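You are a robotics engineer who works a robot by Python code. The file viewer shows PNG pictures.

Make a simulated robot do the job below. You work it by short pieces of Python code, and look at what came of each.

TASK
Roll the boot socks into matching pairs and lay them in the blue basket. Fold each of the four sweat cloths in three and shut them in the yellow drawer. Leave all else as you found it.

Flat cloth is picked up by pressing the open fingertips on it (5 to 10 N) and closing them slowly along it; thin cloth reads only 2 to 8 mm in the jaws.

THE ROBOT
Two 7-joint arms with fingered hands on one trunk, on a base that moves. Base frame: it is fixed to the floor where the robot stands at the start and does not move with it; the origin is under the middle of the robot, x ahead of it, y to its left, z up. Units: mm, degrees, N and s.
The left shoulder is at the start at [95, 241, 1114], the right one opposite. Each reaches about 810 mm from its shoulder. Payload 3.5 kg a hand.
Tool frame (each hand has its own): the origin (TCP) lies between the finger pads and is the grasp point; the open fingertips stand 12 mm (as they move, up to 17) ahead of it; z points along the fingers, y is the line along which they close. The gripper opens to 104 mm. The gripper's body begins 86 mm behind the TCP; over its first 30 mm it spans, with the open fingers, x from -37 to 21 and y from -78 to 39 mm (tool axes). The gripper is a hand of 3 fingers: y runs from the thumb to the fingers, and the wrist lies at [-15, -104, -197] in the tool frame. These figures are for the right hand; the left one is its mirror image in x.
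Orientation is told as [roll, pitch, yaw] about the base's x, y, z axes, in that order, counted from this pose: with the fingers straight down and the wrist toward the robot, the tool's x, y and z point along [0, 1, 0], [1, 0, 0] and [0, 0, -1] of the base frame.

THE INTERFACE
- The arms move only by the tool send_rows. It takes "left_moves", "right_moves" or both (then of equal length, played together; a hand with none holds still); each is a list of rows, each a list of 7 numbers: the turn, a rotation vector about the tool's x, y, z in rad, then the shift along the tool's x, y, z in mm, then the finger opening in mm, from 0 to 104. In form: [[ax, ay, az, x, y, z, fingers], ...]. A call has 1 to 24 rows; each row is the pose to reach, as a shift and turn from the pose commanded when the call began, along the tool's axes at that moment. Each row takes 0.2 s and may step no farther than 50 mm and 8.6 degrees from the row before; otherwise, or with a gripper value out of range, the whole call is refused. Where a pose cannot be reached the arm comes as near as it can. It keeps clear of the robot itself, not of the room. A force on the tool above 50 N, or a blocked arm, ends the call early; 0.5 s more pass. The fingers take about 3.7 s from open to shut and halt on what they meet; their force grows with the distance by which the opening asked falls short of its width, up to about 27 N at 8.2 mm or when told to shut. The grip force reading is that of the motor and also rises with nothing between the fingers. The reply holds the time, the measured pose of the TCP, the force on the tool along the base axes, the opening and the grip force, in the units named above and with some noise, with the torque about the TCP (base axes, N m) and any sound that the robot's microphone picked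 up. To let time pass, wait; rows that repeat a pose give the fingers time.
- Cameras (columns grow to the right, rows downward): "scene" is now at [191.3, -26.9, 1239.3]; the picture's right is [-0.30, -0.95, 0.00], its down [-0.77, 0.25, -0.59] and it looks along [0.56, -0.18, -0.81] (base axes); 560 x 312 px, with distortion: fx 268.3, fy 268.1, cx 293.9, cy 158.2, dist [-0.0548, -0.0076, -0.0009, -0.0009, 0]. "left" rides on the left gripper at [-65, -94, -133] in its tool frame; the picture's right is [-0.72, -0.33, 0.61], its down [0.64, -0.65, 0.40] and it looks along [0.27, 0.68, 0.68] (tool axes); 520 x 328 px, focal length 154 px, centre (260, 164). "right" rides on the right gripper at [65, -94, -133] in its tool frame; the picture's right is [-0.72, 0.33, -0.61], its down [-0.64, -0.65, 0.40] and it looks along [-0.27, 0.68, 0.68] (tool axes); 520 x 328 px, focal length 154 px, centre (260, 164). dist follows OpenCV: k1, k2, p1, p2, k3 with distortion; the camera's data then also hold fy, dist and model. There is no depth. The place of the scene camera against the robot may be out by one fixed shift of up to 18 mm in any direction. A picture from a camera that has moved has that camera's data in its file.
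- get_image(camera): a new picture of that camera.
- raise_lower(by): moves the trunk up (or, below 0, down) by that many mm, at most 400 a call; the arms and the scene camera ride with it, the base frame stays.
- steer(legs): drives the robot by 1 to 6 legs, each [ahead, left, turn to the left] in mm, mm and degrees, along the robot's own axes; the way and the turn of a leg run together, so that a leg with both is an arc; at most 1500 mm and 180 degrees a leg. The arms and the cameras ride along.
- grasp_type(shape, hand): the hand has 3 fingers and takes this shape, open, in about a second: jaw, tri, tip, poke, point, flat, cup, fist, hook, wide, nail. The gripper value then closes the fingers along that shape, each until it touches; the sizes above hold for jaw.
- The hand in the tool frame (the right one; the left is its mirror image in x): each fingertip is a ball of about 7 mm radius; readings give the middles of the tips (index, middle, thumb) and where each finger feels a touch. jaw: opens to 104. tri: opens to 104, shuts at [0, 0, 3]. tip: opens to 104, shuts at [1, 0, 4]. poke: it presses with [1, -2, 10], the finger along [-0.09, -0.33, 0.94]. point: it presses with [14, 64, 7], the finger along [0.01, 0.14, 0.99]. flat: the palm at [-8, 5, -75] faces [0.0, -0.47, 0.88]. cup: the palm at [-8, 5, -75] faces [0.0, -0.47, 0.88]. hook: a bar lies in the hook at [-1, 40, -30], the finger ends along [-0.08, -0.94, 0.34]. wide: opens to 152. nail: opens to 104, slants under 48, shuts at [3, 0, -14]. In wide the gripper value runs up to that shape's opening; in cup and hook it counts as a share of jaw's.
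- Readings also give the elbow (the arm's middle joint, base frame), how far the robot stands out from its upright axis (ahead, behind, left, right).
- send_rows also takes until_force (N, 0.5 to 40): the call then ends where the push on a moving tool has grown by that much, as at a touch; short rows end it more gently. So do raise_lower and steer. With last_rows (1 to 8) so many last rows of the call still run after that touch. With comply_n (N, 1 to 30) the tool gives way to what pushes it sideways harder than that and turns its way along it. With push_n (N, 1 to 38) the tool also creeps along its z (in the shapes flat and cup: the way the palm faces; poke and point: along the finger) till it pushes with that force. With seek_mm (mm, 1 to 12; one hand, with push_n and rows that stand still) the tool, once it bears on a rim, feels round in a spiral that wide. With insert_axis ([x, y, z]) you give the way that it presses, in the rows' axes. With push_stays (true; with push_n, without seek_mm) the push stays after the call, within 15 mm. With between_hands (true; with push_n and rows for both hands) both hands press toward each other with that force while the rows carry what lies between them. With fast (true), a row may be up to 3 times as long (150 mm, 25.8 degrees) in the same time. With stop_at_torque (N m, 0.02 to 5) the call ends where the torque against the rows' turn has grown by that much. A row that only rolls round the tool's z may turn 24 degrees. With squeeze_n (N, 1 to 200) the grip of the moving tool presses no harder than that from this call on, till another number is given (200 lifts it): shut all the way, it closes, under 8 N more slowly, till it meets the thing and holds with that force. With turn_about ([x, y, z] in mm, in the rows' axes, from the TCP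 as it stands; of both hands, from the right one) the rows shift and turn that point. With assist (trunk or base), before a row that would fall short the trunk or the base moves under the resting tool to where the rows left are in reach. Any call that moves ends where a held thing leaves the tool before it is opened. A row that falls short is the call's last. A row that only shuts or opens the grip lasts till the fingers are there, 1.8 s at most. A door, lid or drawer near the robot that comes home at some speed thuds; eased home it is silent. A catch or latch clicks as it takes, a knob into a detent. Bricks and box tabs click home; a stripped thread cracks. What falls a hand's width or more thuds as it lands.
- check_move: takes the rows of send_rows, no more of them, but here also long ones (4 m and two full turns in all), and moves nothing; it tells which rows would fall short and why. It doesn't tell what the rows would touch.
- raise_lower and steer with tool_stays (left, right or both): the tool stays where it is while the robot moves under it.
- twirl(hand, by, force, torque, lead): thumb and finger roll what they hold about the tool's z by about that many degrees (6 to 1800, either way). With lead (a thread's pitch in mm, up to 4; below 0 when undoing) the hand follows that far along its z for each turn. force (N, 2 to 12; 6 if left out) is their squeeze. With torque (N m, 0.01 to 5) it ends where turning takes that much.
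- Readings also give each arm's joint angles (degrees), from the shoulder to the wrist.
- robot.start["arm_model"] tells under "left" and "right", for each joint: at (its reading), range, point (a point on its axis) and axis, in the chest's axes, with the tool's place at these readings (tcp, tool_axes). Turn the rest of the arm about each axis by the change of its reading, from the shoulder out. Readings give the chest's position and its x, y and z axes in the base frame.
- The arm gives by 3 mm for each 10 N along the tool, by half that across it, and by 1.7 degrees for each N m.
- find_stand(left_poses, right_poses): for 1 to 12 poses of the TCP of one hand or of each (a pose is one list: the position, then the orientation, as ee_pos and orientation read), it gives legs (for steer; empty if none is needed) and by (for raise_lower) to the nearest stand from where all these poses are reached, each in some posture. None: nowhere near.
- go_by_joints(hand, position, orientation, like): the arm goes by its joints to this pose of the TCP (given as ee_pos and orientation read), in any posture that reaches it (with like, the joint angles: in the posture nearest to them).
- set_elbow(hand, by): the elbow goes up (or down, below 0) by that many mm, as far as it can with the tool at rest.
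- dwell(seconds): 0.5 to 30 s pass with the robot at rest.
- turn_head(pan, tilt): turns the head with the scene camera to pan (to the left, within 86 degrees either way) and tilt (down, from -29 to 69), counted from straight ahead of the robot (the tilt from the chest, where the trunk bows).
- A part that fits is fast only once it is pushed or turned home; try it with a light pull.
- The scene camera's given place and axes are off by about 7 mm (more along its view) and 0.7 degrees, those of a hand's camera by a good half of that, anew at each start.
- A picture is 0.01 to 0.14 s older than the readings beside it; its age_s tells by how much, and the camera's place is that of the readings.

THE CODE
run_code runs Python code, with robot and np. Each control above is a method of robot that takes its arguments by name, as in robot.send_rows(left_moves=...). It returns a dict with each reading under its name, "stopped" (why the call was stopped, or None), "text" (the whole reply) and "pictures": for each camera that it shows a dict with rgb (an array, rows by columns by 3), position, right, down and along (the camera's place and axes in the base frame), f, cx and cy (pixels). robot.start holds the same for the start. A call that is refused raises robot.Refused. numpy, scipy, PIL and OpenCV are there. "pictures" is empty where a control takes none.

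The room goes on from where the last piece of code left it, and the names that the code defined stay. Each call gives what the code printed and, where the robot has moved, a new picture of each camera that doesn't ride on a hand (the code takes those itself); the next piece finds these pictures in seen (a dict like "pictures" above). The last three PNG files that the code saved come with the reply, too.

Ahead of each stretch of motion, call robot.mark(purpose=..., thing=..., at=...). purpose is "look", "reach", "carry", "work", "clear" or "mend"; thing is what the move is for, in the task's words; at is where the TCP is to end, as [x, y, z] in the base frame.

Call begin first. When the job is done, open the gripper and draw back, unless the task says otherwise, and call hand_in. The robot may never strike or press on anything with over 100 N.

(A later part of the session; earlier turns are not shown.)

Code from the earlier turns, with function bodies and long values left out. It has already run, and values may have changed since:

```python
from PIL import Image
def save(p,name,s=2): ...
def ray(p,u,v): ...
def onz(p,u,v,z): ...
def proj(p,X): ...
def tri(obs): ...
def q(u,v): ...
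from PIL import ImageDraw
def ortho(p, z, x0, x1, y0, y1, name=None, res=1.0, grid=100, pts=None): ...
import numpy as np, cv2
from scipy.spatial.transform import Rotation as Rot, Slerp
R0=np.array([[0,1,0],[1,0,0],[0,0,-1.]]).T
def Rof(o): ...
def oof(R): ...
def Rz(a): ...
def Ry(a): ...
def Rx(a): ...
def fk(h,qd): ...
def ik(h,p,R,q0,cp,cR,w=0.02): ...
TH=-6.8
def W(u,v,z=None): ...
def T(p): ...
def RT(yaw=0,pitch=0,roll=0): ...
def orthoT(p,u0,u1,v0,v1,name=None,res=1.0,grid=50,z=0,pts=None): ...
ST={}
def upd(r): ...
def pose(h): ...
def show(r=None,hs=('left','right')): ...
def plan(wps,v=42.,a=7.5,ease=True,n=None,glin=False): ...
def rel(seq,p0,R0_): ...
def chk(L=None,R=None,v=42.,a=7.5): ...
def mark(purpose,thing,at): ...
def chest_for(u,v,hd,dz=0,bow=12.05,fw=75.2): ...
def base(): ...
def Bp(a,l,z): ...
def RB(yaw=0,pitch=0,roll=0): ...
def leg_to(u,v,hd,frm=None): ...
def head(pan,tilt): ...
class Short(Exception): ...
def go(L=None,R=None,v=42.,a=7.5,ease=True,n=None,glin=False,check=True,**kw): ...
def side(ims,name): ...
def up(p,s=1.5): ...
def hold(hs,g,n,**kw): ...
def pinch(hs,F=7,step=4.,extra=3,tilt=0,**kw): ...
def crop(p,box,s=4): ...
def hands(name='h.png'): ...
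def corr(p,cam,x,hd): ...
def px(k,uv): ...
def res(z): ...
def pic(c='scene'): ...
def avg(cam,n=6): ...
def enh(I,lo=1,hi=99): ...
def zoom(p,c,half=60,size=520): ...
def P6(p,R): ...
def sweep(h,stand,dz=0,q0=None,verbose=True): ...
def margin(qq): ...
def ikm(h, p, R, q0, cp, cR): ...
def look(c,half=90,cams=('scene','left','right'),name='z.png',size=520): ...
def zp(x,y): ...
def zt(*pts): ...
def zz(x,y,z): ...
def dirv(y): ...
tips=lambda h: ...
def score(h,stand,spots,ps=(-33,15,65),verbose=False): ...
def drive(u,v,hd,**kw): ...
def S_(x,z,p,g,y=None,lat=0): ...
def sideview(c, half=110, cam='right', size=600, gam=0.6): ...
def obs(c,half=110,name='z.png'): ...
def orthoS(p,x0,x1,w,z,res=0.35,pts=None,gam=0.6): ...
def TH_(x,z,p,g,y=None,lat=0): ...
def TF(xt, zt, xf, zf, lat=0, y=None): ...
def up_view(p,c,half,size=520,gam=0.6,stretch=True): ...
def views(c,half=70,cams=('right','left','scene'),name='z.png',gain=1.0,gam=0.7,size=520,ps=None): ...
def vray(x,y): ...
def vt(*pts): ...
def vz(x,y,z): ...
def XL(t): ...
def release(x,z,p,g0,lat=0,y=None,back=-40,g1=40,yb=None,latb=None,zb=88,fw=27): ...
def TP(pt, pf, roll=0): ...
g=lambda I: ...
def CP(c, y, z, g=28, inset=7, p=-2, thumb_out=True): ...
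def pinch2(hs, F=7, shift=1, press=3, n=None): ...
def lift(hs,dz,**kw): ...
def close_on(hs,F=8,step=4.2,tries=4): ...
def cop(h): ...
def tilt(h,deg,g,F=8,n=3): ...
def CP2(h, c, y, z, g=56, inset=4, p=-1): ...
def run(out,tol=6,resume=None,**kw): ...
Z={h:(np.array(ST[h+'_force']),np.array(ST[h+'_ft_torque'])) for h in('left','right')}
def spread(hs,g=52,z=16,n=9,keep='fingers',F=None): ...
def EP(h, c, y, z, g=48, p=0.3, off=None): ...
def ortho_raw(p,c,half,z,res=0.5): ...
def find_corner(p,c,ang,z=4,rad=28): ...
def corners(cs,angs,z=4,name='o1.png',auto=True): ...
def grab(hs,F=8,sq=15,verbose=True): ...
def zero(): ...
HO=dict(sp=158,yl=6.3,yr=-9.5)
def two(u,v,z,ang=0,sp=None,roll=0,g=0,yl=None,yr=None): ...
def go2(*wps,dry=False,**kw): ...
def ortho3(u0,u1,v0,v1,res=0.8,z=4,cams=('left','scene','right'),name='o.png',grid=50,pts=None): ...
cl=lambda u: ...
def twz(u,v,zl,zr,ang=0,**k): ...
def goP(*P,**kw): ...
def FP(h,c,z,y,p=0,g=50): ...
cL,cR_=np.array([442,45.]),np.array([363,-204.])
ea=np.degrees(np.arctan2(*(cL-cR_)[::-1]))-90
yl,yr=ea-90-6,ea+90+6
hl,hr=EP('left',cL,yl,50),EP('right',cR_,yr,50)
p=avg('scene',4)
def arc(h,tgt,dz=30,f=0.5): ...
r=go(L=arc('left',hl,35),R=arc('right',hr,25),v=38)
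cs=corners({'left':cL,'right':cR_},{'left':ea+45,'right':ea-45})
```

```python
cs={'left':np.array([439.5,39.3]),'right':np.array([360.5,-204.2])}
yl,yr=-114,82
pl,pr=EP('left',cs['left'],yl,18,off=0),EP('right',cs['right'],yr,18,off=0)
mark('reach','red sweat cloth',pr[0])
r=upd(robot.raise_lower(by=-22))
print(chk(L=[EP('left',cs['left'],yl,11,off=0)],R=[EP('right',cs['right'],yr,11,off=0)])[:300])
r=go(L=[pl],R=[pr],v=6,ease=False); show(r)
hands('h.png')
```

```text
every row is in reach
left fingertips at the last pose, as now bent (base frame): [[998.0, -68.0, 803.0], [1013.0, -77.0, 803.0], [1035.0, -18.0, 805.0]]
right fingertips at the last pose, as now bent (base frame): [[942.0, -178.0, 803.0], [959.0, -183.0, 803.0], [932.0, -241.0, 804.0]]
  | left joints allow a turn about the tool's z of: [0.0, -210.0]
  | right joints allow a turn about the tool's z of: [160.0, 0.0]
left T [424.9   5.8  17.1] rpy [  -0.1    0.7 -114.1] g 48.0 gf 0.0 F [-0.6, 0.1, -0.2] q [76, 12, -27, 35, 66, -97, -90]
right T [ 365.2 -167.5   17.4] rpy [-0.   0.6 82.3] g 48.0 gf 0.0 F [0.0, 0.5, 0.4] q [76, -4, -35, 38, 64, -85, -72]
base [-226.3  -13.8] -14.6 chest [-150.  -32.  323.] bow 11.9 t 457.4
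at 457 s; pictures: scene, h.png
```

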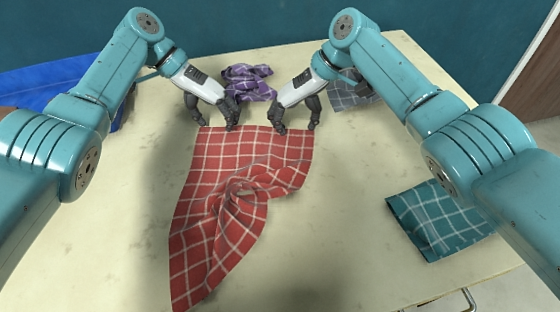

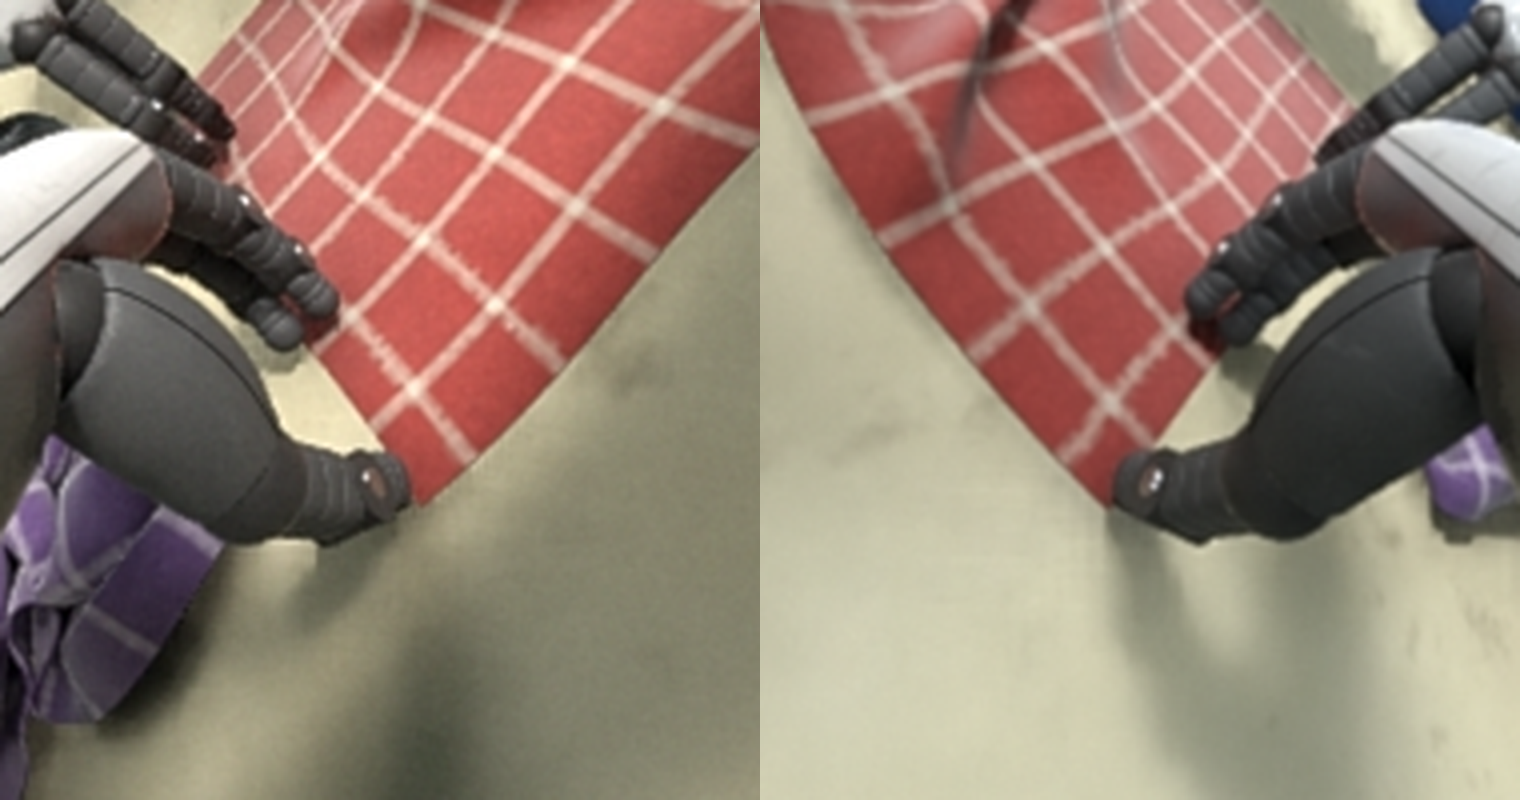

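```python
HS=('left','right')
zero(); mark('work','red sweat cloth',pr[0])
r=grab(HS); show(r)
def geom():
    a,b=T(pose('left')[0]),T(pose('right')[0]); d=(a-b)[:2]; ang=np.degrees(np.arctan2(d[1],d[0]))-90
    yw=lambda h:Rot.from_matrix(Rz(-TH)@pose(h)[1]@R0.T).as_euler('xyz',degrees=True)[2]
    ten=[float((np.array(ST[h+'_force'])-Z[h][0])@(Rz(TH)@np.r_[d/np.linalg.norm(d),0])) for h in HS]
    return (a+b)/2,ang,np.linalg.norm(d),yw('left')-(ang-90),yw('right')-(ang+90),round((ten[1]-ten[0])/2,1)
m,ang,sp,a1,a2,ten=geom(); print(m,ang,sp,a1,a2,ten)
HO.update(sp=sp-16,yl=a1,yr=a2)
r=go2((m[0]-6,m[1]+2,50,ang),v=10,resume=True,tol=9); show(r); print(geom())
hands('h.png')
```

```text
{'left': ((np.float64(28.8), np.float64(-7.9), array([ 0.7, -1.1, -8.5])), np.float64(15.0), None), 'right': ((np.float64(29.3), np.float64(-3.0), array([ 0.4, -1.1, -7.6])), np.float64(15.6), None)}
  | left_mean force: [-2.14, -3.02, 7.65]
  | right_mean force: [0.88, 3.59, 7.65]
  | right_touch: [[10.0, 9.8, 11.0], -, -]
  | left joints allow a turn about the tool's z of: [0.0, -200.0]
  | right joints allow a turn about the tool's z of: [160.0, 0.0]
left T [424.    3.5  14.4] rpy [   0.    -0.1 -114. ] g 9.6 gf 14.9 F [-0.4, -2.4, 9.0] q [77, 11, -26, 33, 66, -96, -92]
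right T [ 366.  -164.9   14.6] rpy [-0.2  0.  82.3] g 10.5 gf 14.7 F [1.5, 2.1, 10.6] q [76, -5, -35, 36, 64, -84, -73]
base [-226.3  -13.8] -14.6 chest [-152.  -32.  323.] bow 11.8 t 462.8
[395.  -80.7  14.5] -18.9883043661534 178.14154484566478 -5.0116956338465855 11.288304366153426 2.1
  | left joints allow a turn about the tool's z of: [10.0, -210.0]
  | right joints allow a turn about the tool's z of: [160.0, -10.0]
left T [416.3  -0.4  44.5] rpy [  -0.2    0.6 -114. ] g 3.6 gf 15.0 F [-0.1, 0.5, -0.2] q [75, 13, -26, 44, 66, -101, -84]
right T [ 362.6 -158.    44.1] rpy [ 0.1  0.6 82.2] g 7.2 gf 14.2 F [0.1, -0.1, -0.2] q [78, -2, -42, 43, 72, -85, -66]
base [-226.3  -13.8] -14.6 chest [-150.  -32.  323.] bow 11.9 t 464.3
(array([389.4, -79.2,  44.3]), np.float64(-18.826112521182296), np.float64(166.47525341623603), np.float64(-5.17388747881769), np.float64(11.026112521182299), -0.5)
at 464 s; pictures: scene, h.png
```

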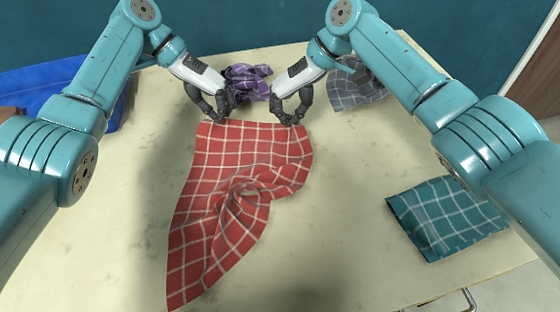

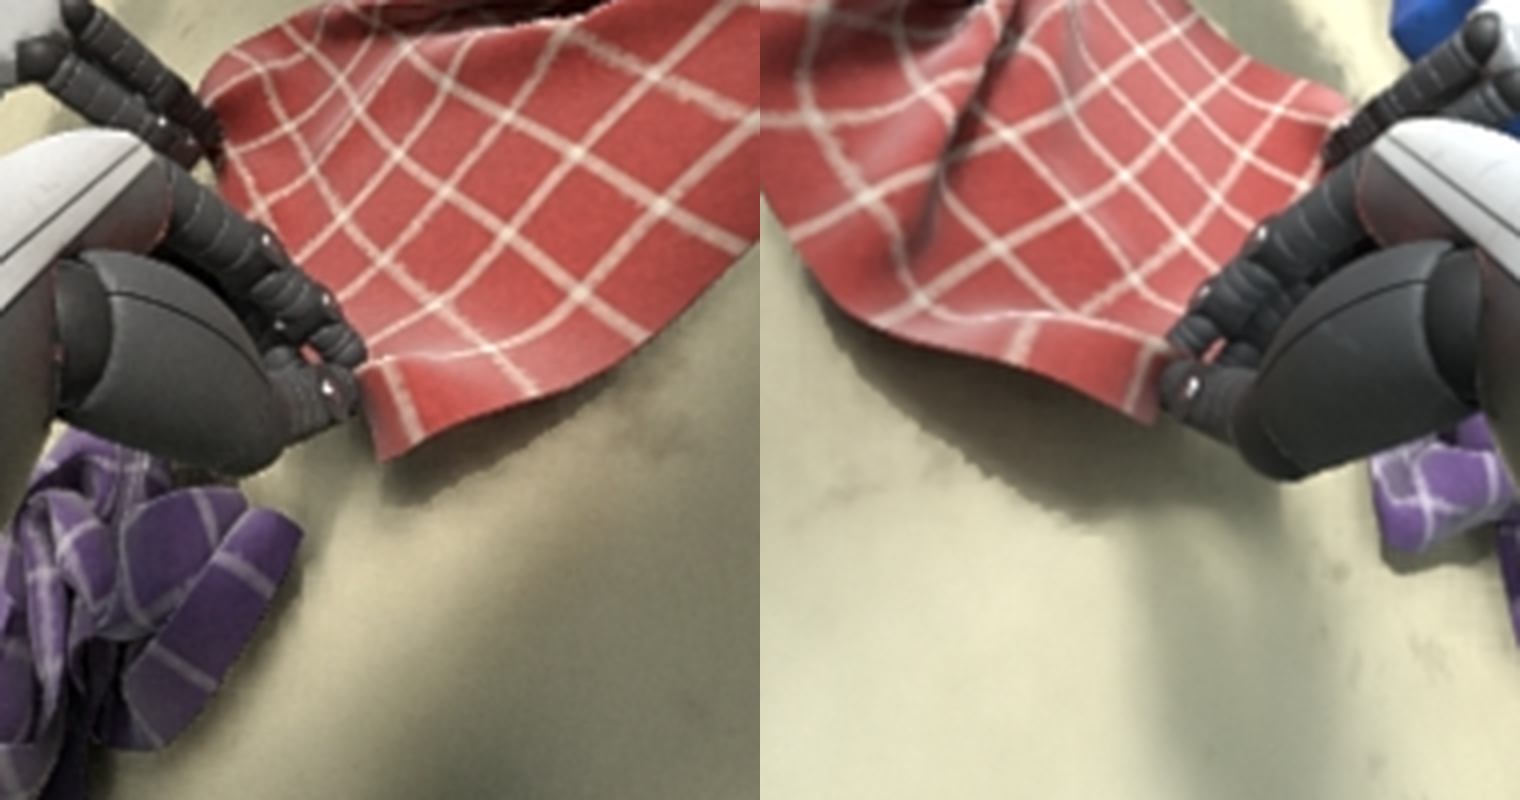

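```python
HO.update(sp=172)
wp=[(300,-75,170,-18),(161,-115,340,-14.6)]
mark('work','red sweat cloth',two(57,-115,410,0)[1][0])
r=go2(*wp,v=32,resume=True); 
r=upd(robot.raise_lower(by=70)); show(r)
r=drive(-350,-115,0); show(r); print(geom())
def look3(name='h.png'):
    ps=[avg(c,4) for c in('left','scene','right')]
    side([Image.fromarray(p['rgb']).resize((780,492),Image.BICUBIC) for p in (ps[0],ps[2])],name); save(ps[1],'s.png',2); return ps
ps=look3()
```

```text
left T [182.8 -33.2 408.3] rpy [   0.3    0.4 -109.8] g 1.2 gf 14.6 F [-0.6, 0.7, -0.3] q [93, 24, -37, 101, 107, -105, -12]
right T [ 140.6 -197.   409.5] rpy [-0.2  0.5 86.6] g 7.2 gf 14.9 F [-0.5, 0.2, -0.3] q [93, 23, -36, 98, 109, -108, -17]
base [-226.1  -13.9] -14.6 chest [-173.  -26.  393.] bow 8.1 t 469.0
left T [ 50.1 -32.6 409.5] rpy [ -0.1   0.4 -95.3] g 1.2 gf 14.8 F [-0.6, 0.2, -0.2] q [93, 24, -37, 100, 107, -106, -12]
right T [  50.1 -201.8  410.7] rpy [  0.2   0.4 101.1] g 7.2 gf 14.8 F [-0.4, 0.1, -0.1] q [93, 23, -36, 98, 109, -108, -17]
base [-341.9 -114.7] 0.1 chest [-295. -115.  393.] bow 8.0 t 470.9
(array([  50.1, -117.2,  410.1]), np.float64(0.011025425561214774), np.float64(169.18628786045284), np.float64(-5.3110254255611835), np.float64(11.088974574438794), -0.3)
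at 474 s; pictures: scene, h.png, s.png
```

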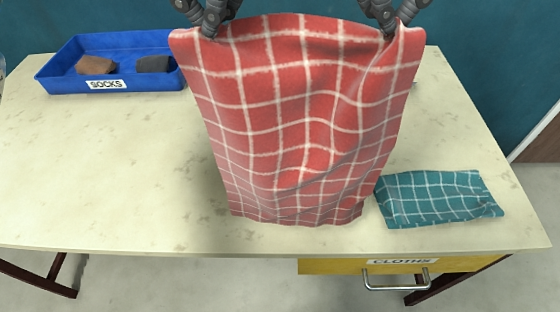

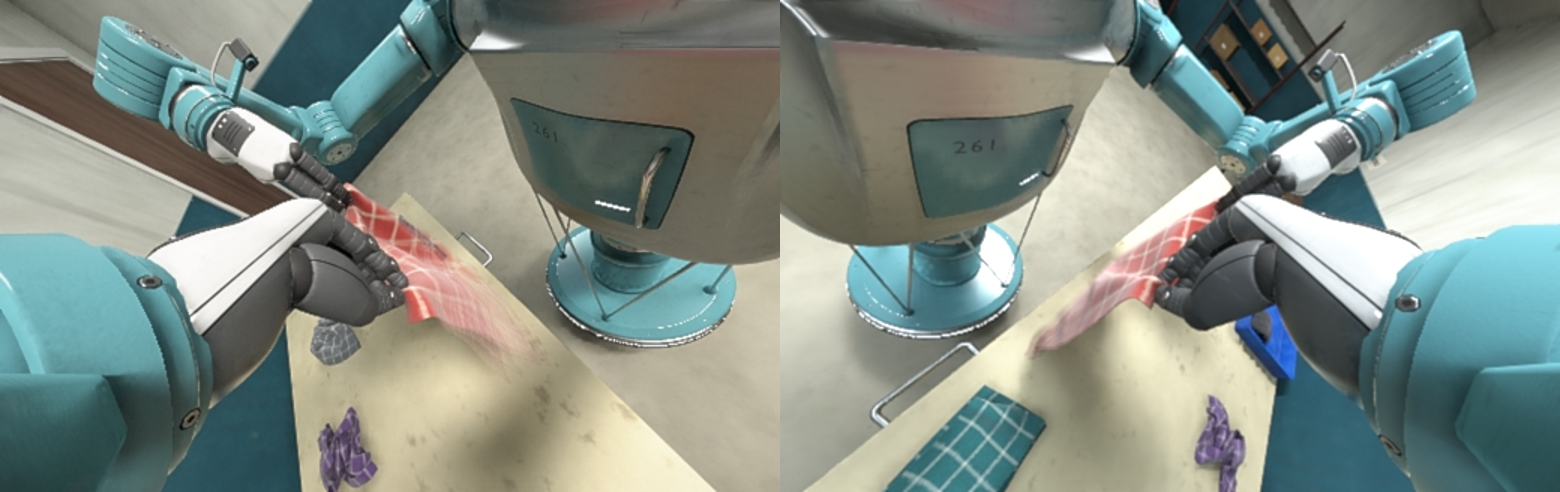

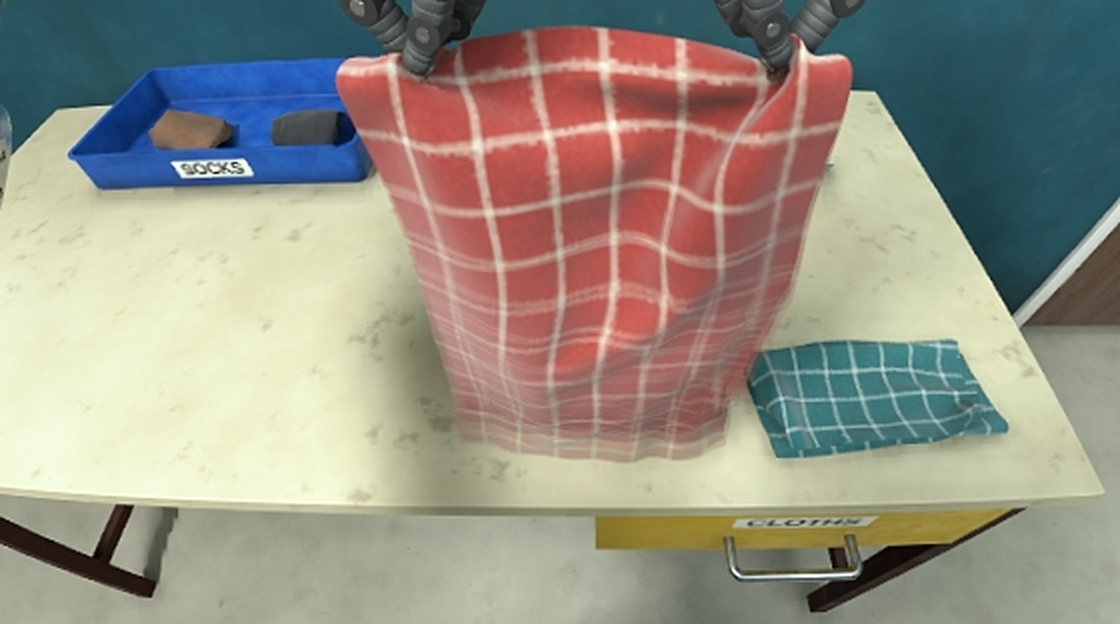

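```python
vc=-105
wp=[(22,vc,398,0),(70,vc,358,0),(150,vc,280,0)]
mark('work','red sweat cloth',two(*wp[-1])[1][0])
r=go2(*wp,v=22,resume=True); show(r)
ps=ortho3(-20,320,-300,80,res=0.7,z=4); save(ps[1],'s.png',2)
```

```text
| left joints allow a turn about the tool's z of: [110.0, -230.0]
  | right joints allow a turn about the tool's z of: [230.0, -70.0]
left T [150.1 -18.9 280.2] rpy [ -0.1   0.4 -95.3] g 1.2 gf 15.2 F [-0.7, -0.1, -0.1] q [83, 28, -49, 87, 98, -94, -38]
right T [ 150.2 -191.1  279.6] rpy [  0.2   0.4 101.1] g 7.2 gf 14.9 F [-0.2, 0.3, 0.4] q [84, 23, -50, 83, 99, -96, -42]
base [-342.3 -115. ] 0.1 chest [-295. -115.  393.] bow 8.1 t 477.9
at 478 s; pictures: scene, o.png, s.png
```

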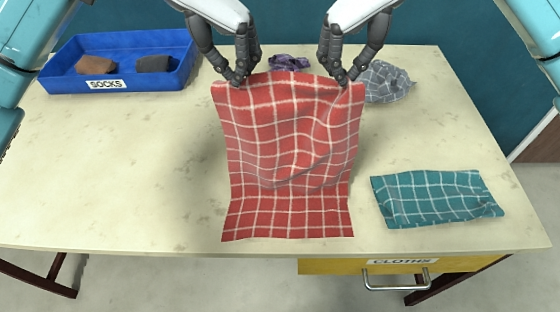

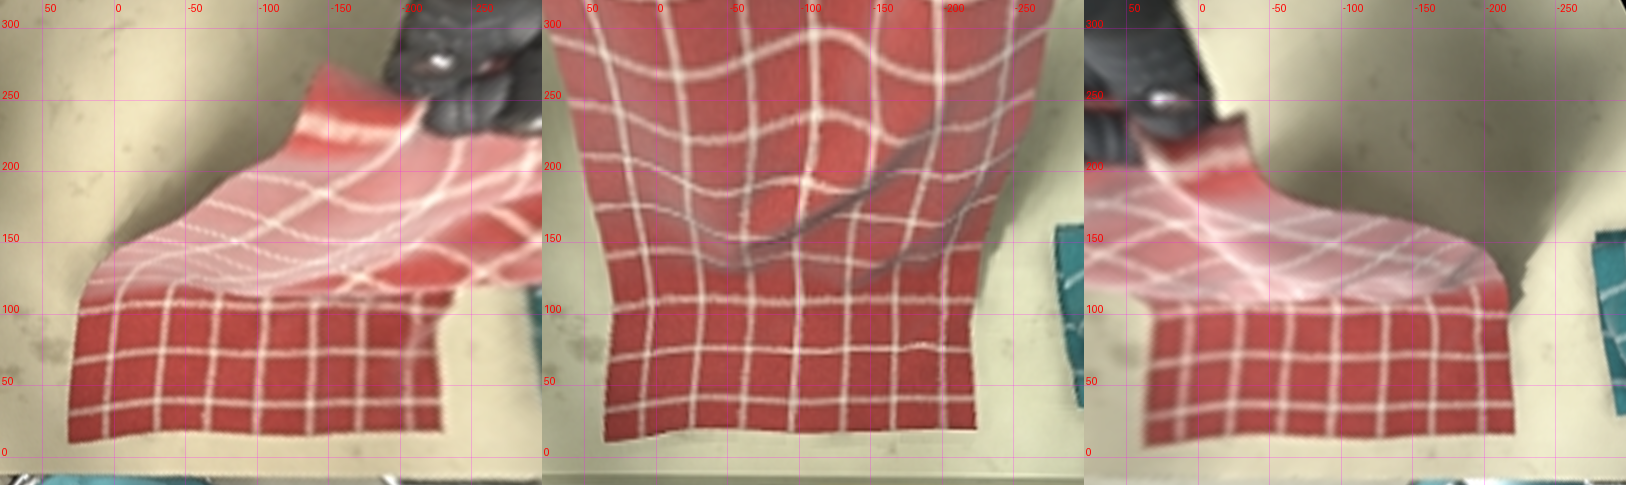

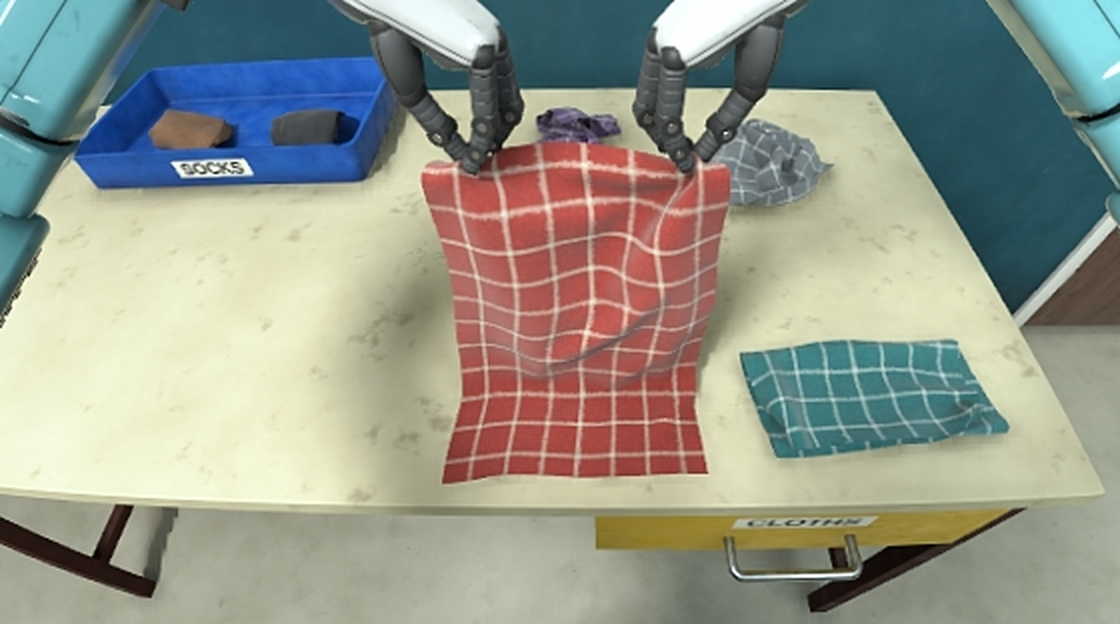

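```python
vc=-97; N=13; HO.update(sp=180); an=1.0
wp=[(N+152,vc,243,an),(N+78,vc,182,an),(N+14,vc,127,an)]
mark('work','red sweat cloth',two(*wp[-1])[1][0])
r=go2(*wp,v=20,resume=True); show(r); print(geom())
ps=ortho3(-20,320,-300,80,res=0.7,z=8); look3()
```

```text
| left joints allow a turn about the tool's z of: [180.0, -70.0]
  | right joints allow a turn about the tool's z of: [100.0, -170.0]
left T [ 25.4  -7.4 127.3] rpy [  0.    0.  -93.7] g 1.2 gf 14.6 F [-0.2, 0.4, -0.3] q [55, 46, -53, 122, 85, -76, -30]
right T [  28.6 -186.8  127.3] rpy [ -0.2   0.4 102.6] g 7.2 gf 14.9 F [0.1, 0.7, 0.2] q [59, 37, -56, 116, 86, -79, -35]
base [-342.3 -115. ] 0.1 chest [-295. -115.  394.] bow 8.0 t 481.0
(array([ 27. , -97.1, 127.3]), np.float64(1.041739835633237), np.float64(179.40526748119746), np.float64(-4.741739835633211), np.float64(11.558260164366772), -0.1)
at 481 s; pictures: scene, o.png, h.png, s.png
```

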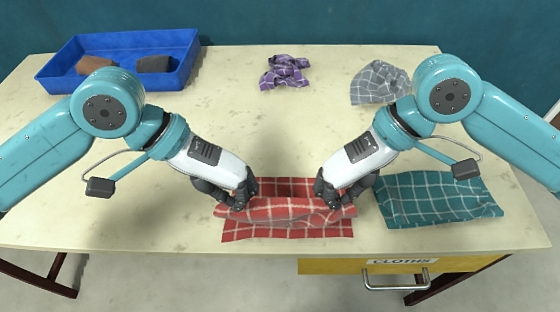

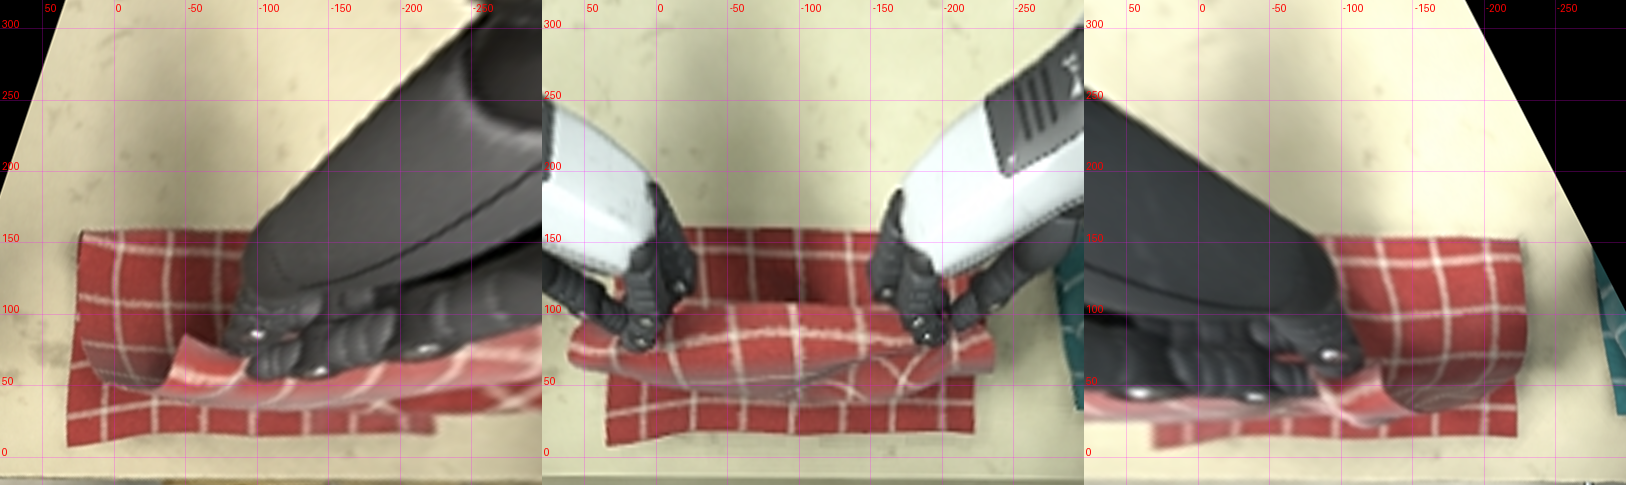

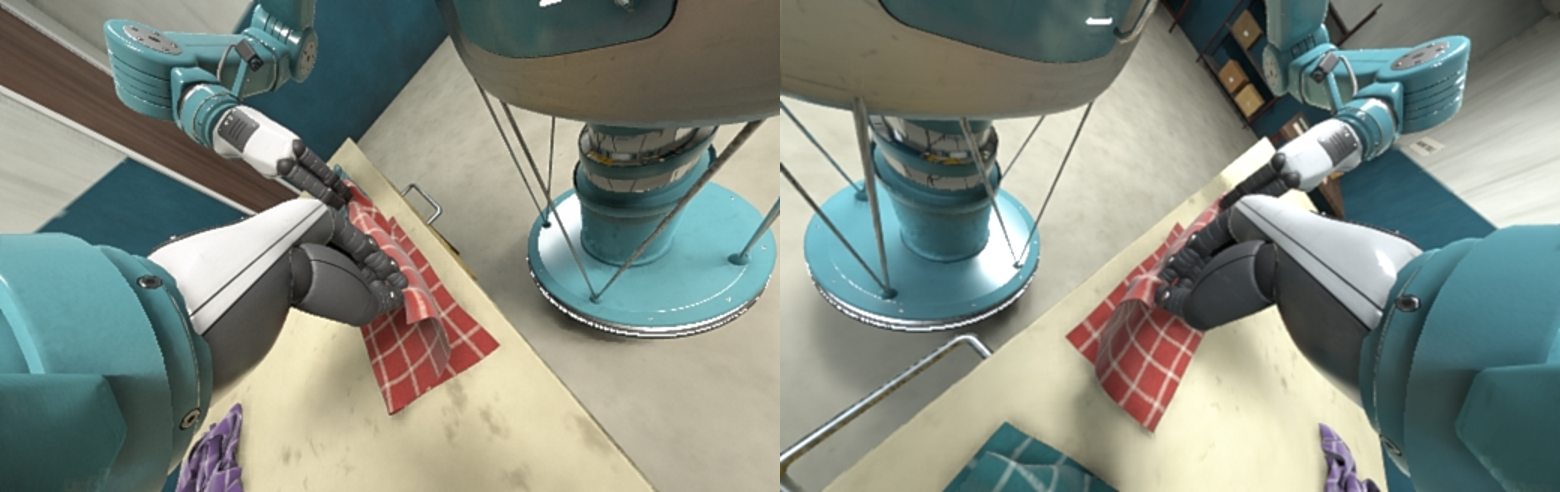

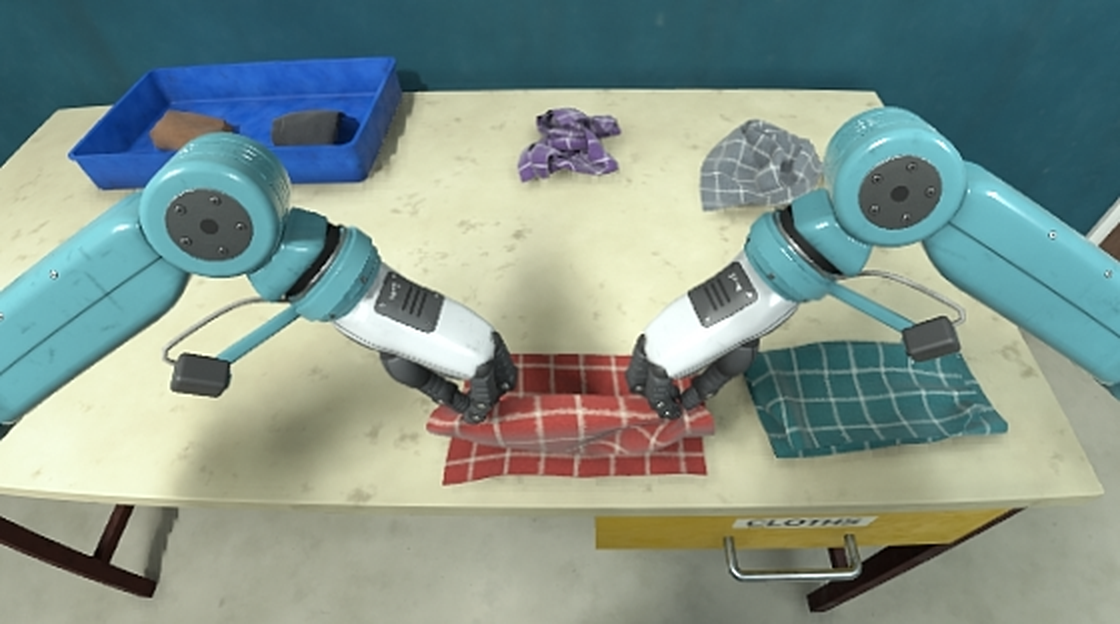

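```python
P=[twz(24,vc,160,147,1),twz(12,vc,140,132,1.5)]
mark('work','red sweat cloth',P[-1][1][0])
r=goP(*P,v=16,resume=True); show(r)
ps=ortho3(-60,280,-300,80,res=0.7,z=8)
```

```text
| left joints allow a turn about the tool's z of: [180.0, -40.0]
  | right joints allow a turn about the tool's z of: [100.0, -170.0]
left T [ 10.4  -7.6 140.2] rpy [  0.1   0.5 -93.7] g 1.2 gf 14.7 F [-0.4, -0.2, -0.3] q [56, 46, -52, 126, 86, -76, -26]
right T [  14.9 -187.4  131.9] rpy [ -0.1   0.4 102.6] g 7.2 gf 15.3 F [0.2, 0.5, 0.1] q [59, 38, -56, 120, 86, -79, -32]
base [-342.3 -115. ] 0.1 chest [-295. -115.  394.] bow 8.0 t 482.7
at 483 s; pictures: scene, o.png
```

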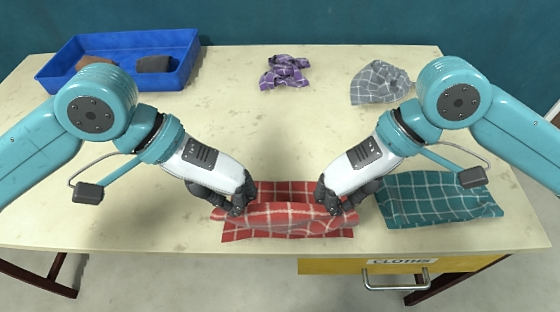

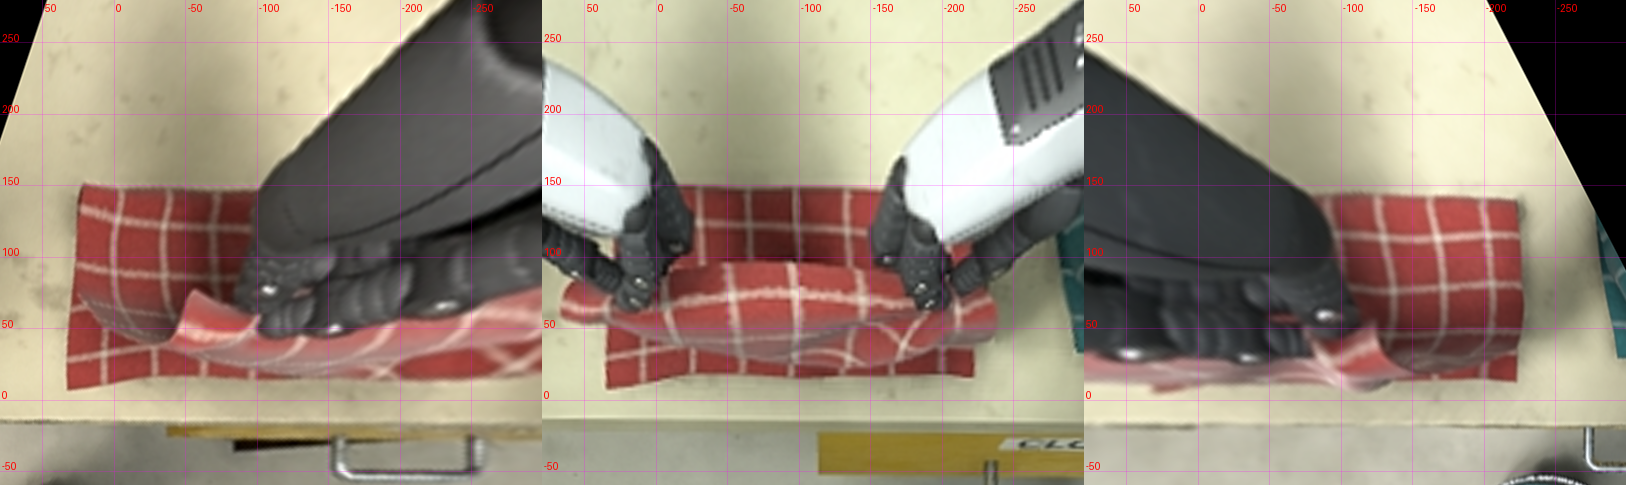

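```python
wp=[(30,vc,108,0),(88,vc,70,-1),(122,vc,46,-1.5)]
mark('work','red sweat cloth',two(*wp[-1])[1][0])
r=go2(*wp,v=18,resume=True); show(r)
ps=ortho3(-60,280,-300,80,res=0.7,z=10); look3()
```

```text
| left joints allow a turn about the tool's z of: [130.0, -130.0]
  | right joints allow a turn about the tool's z of: [130.0, -130.0]
left T [123.7  -6.5  45.3] rpy [  0.1   0.5 -96.1] g 1.2 gf 14.7 F [-0.7, 0.2, 0.0] q [56, 33, -56, 90, 85, -74, -54]
right T [ 119.1 -186.4   45.5] rpy [ 0.1  0.3 99.9] g 7.2 gf 14.6 F [-0.6, 0.8, 0.3] q [58, 28, -58, 88, 84, -75, -54]
base [-342.3 -115. ] 0.1 chest [-295. -115.  394.] bow 8.0 t 485.1
at 485 s; pictures: scene, o.png, h.png, s.png
```

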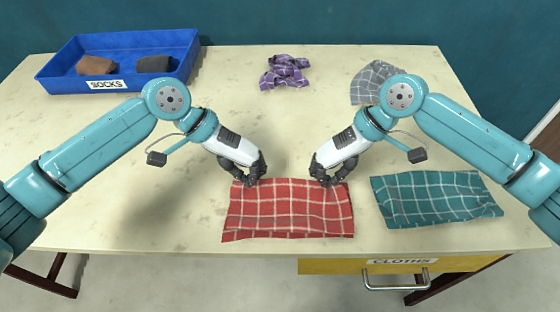

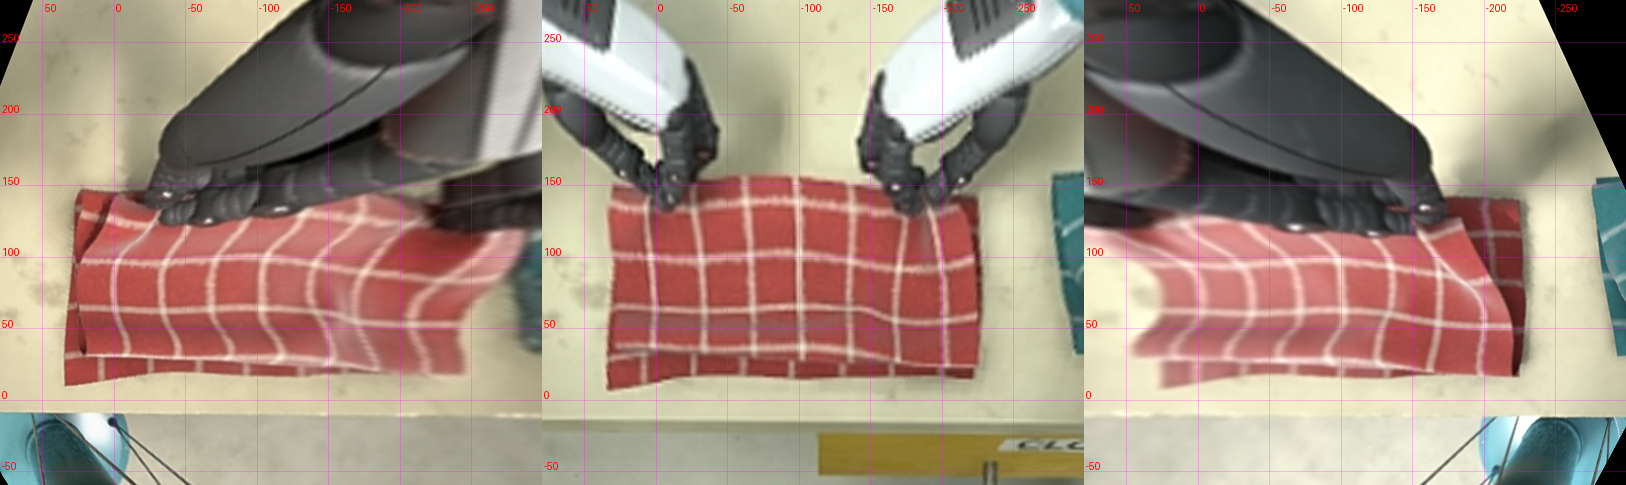

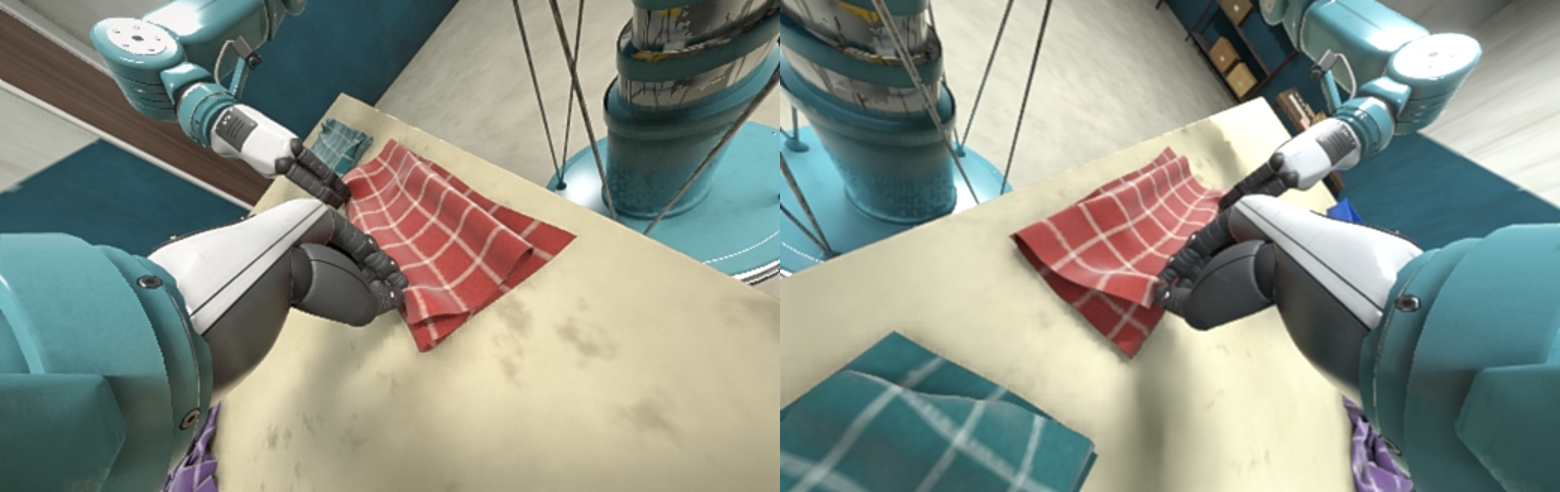

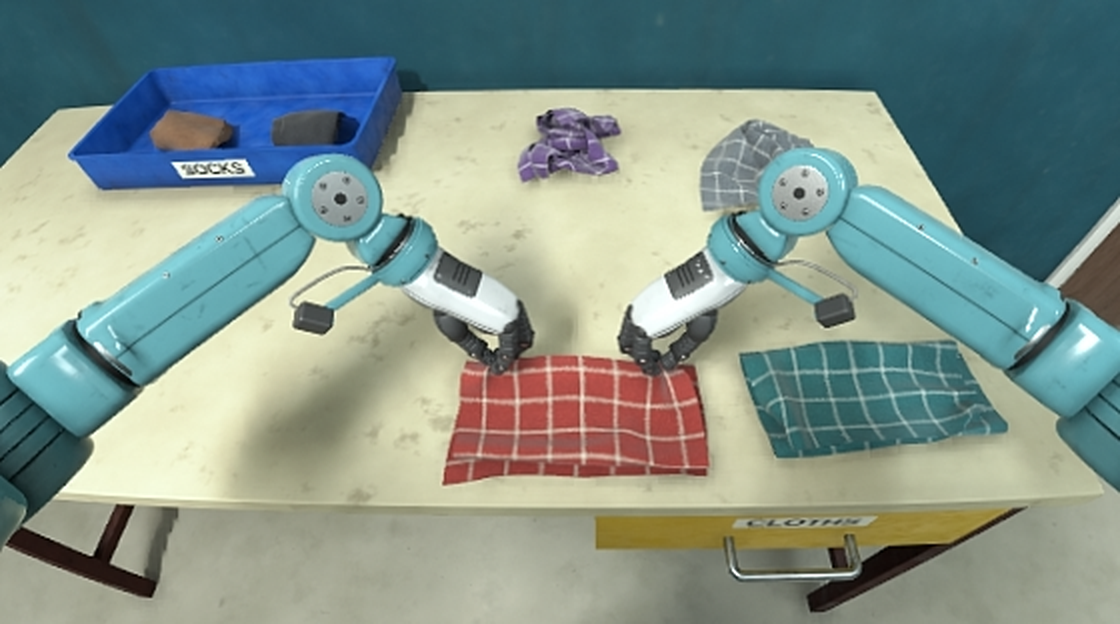

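```python
def release(dz=-8,out=24,g=46,du=6,n=9):
    W_={}
    for h in HS:
        P_,R_=pose(h); d=R_[:,1].copy(); d[2]=0; d/=np.linalg.norm(d)
        W_[h[0].upper()]=[(P_-d*out+Rz(TH)@np.array([du,0,dz]),R_,g)]
    return go(**W_,n=n,ease=False,glin=True,resume=True,check=False)
mark('clear','red sweat cloth',pose('right')[0]+[0,-24,70])
r=go2((127,vc,40,-1.5),v=12,ease=False,resume=True)
r=release(dz=-2,du=2)
r=lift(HS,75,v=25,resume=True); show(r)
p=avg('scene',6); orthoT(p,-20,260,-600,80,'o.png',res=0.5,z=12); orthoT(p,350,740,-560,100,'o2.png',res=0.5,z=12)
```

```text
| left joints allow a turn about the tool's z of: [130.0, -120.0]
  | right joints allow a turn about the tool's z of: [120.0, -130.0]
left T [134.7  17.1 113.4] rpy [ -0.2   0.2 -96.8] g 44.4 gf 0.0 F [-0.2, 0.2, -0.6] q [64, 37, -53, 92, 92, -81, -52]
right T [ 131.  -211.1  113.4] rpy [ 0.   0.4 99.8] g 45.3 gf 0.0 F [-0.1, 0.2, -0.3] q [65, 32, -56, 91, 90, -81, -51]
base [-342.3 -115. ] 0.1 chest [-295. -115.  393.] bow 8.1 t 489.3
at 489 s; pictures: scene, o.png, o2.png
```

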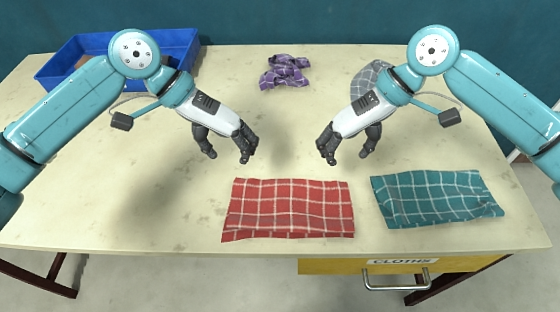

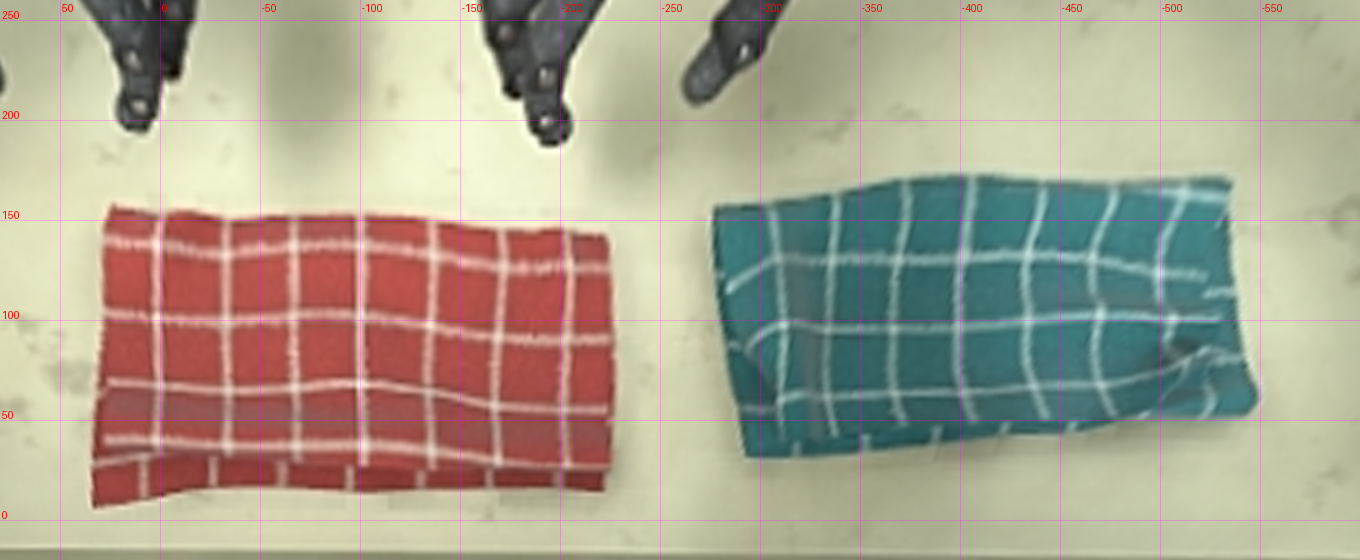

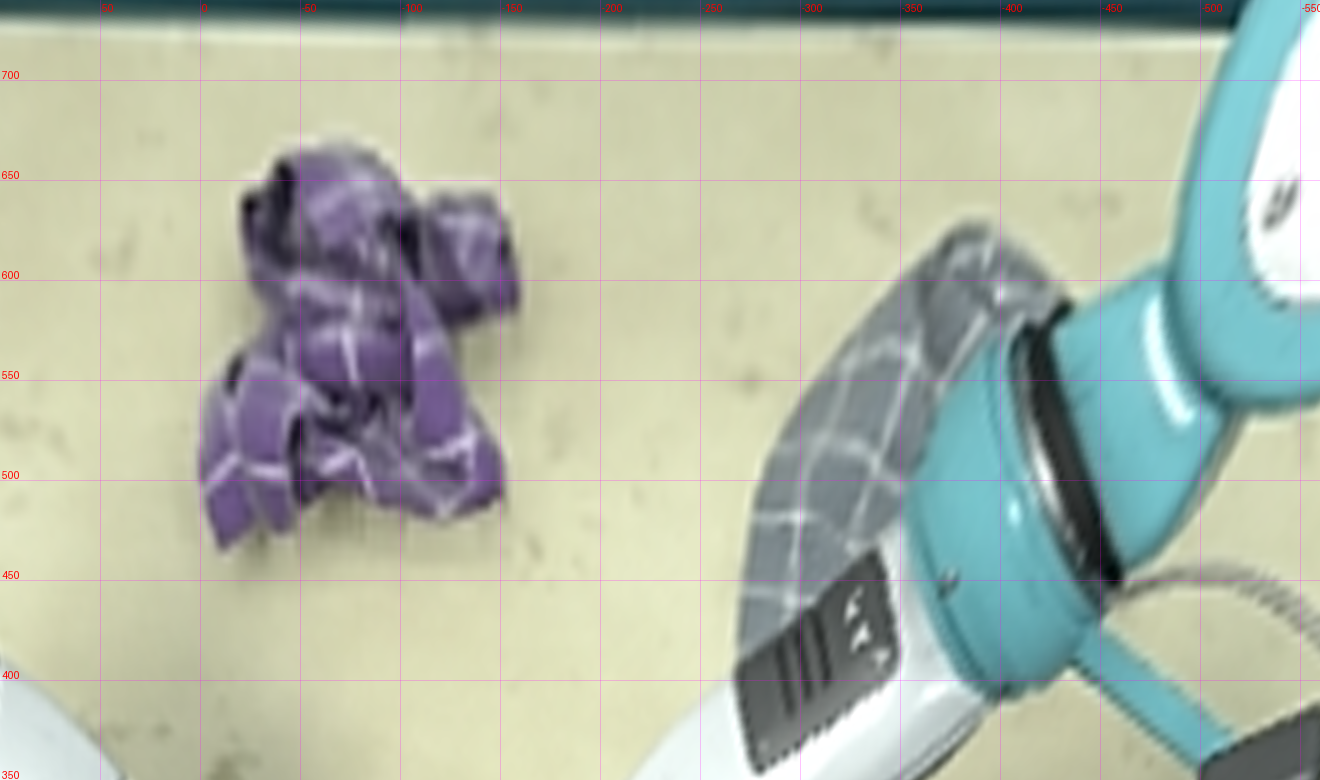

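```python
print({k:v for k,v in ST.items() if 'stand' in k or 'trunk' in k})
a,b=avg('left',4),avg('right',4)
def overlay(p,pts,s=2):
    I=Image.fromarray(p['rgb']).resize((p['rgb'].shape[1]*s,p['rgb'].shape[0]*s),Image.BICUBIC); d=ImageDraw.Draw(I)
    for X,t,c in pts:
        x,y=proj(p,X)[0]*s+ (s-1)/2; d.ellipse([x-2,y-2,x+2,y+2],fill=c)
        if t: d.text((x+3,y),t,fill=c)
    return I
bu,bv=-342.3,-115
pts=[]
for z,c in((-120,(255,0,0)),(0,(0,255,0)),(120,(255,255,0))):
    for f in range(0,260,50): pts.append((W(bu+f,bv,z),f'{f}',c))
for an in range(0,360,10): pts.append((W(*(np.array([bu,bv])+250*dirv(an)),-797+150),'',(255,0,255)))
I=overlay(a,pts); J=overlay(b,pts); side([I.crop((400,0,1040,656)),J.crop((0,0,640,656))],'h.png')
```

```text
{'trunk travel left (down, up)': [-284.0, 470.0], 'stands out': [560.0, 240.0, 480.0, 460.0]}
at 489 s; pictures: h.png
```

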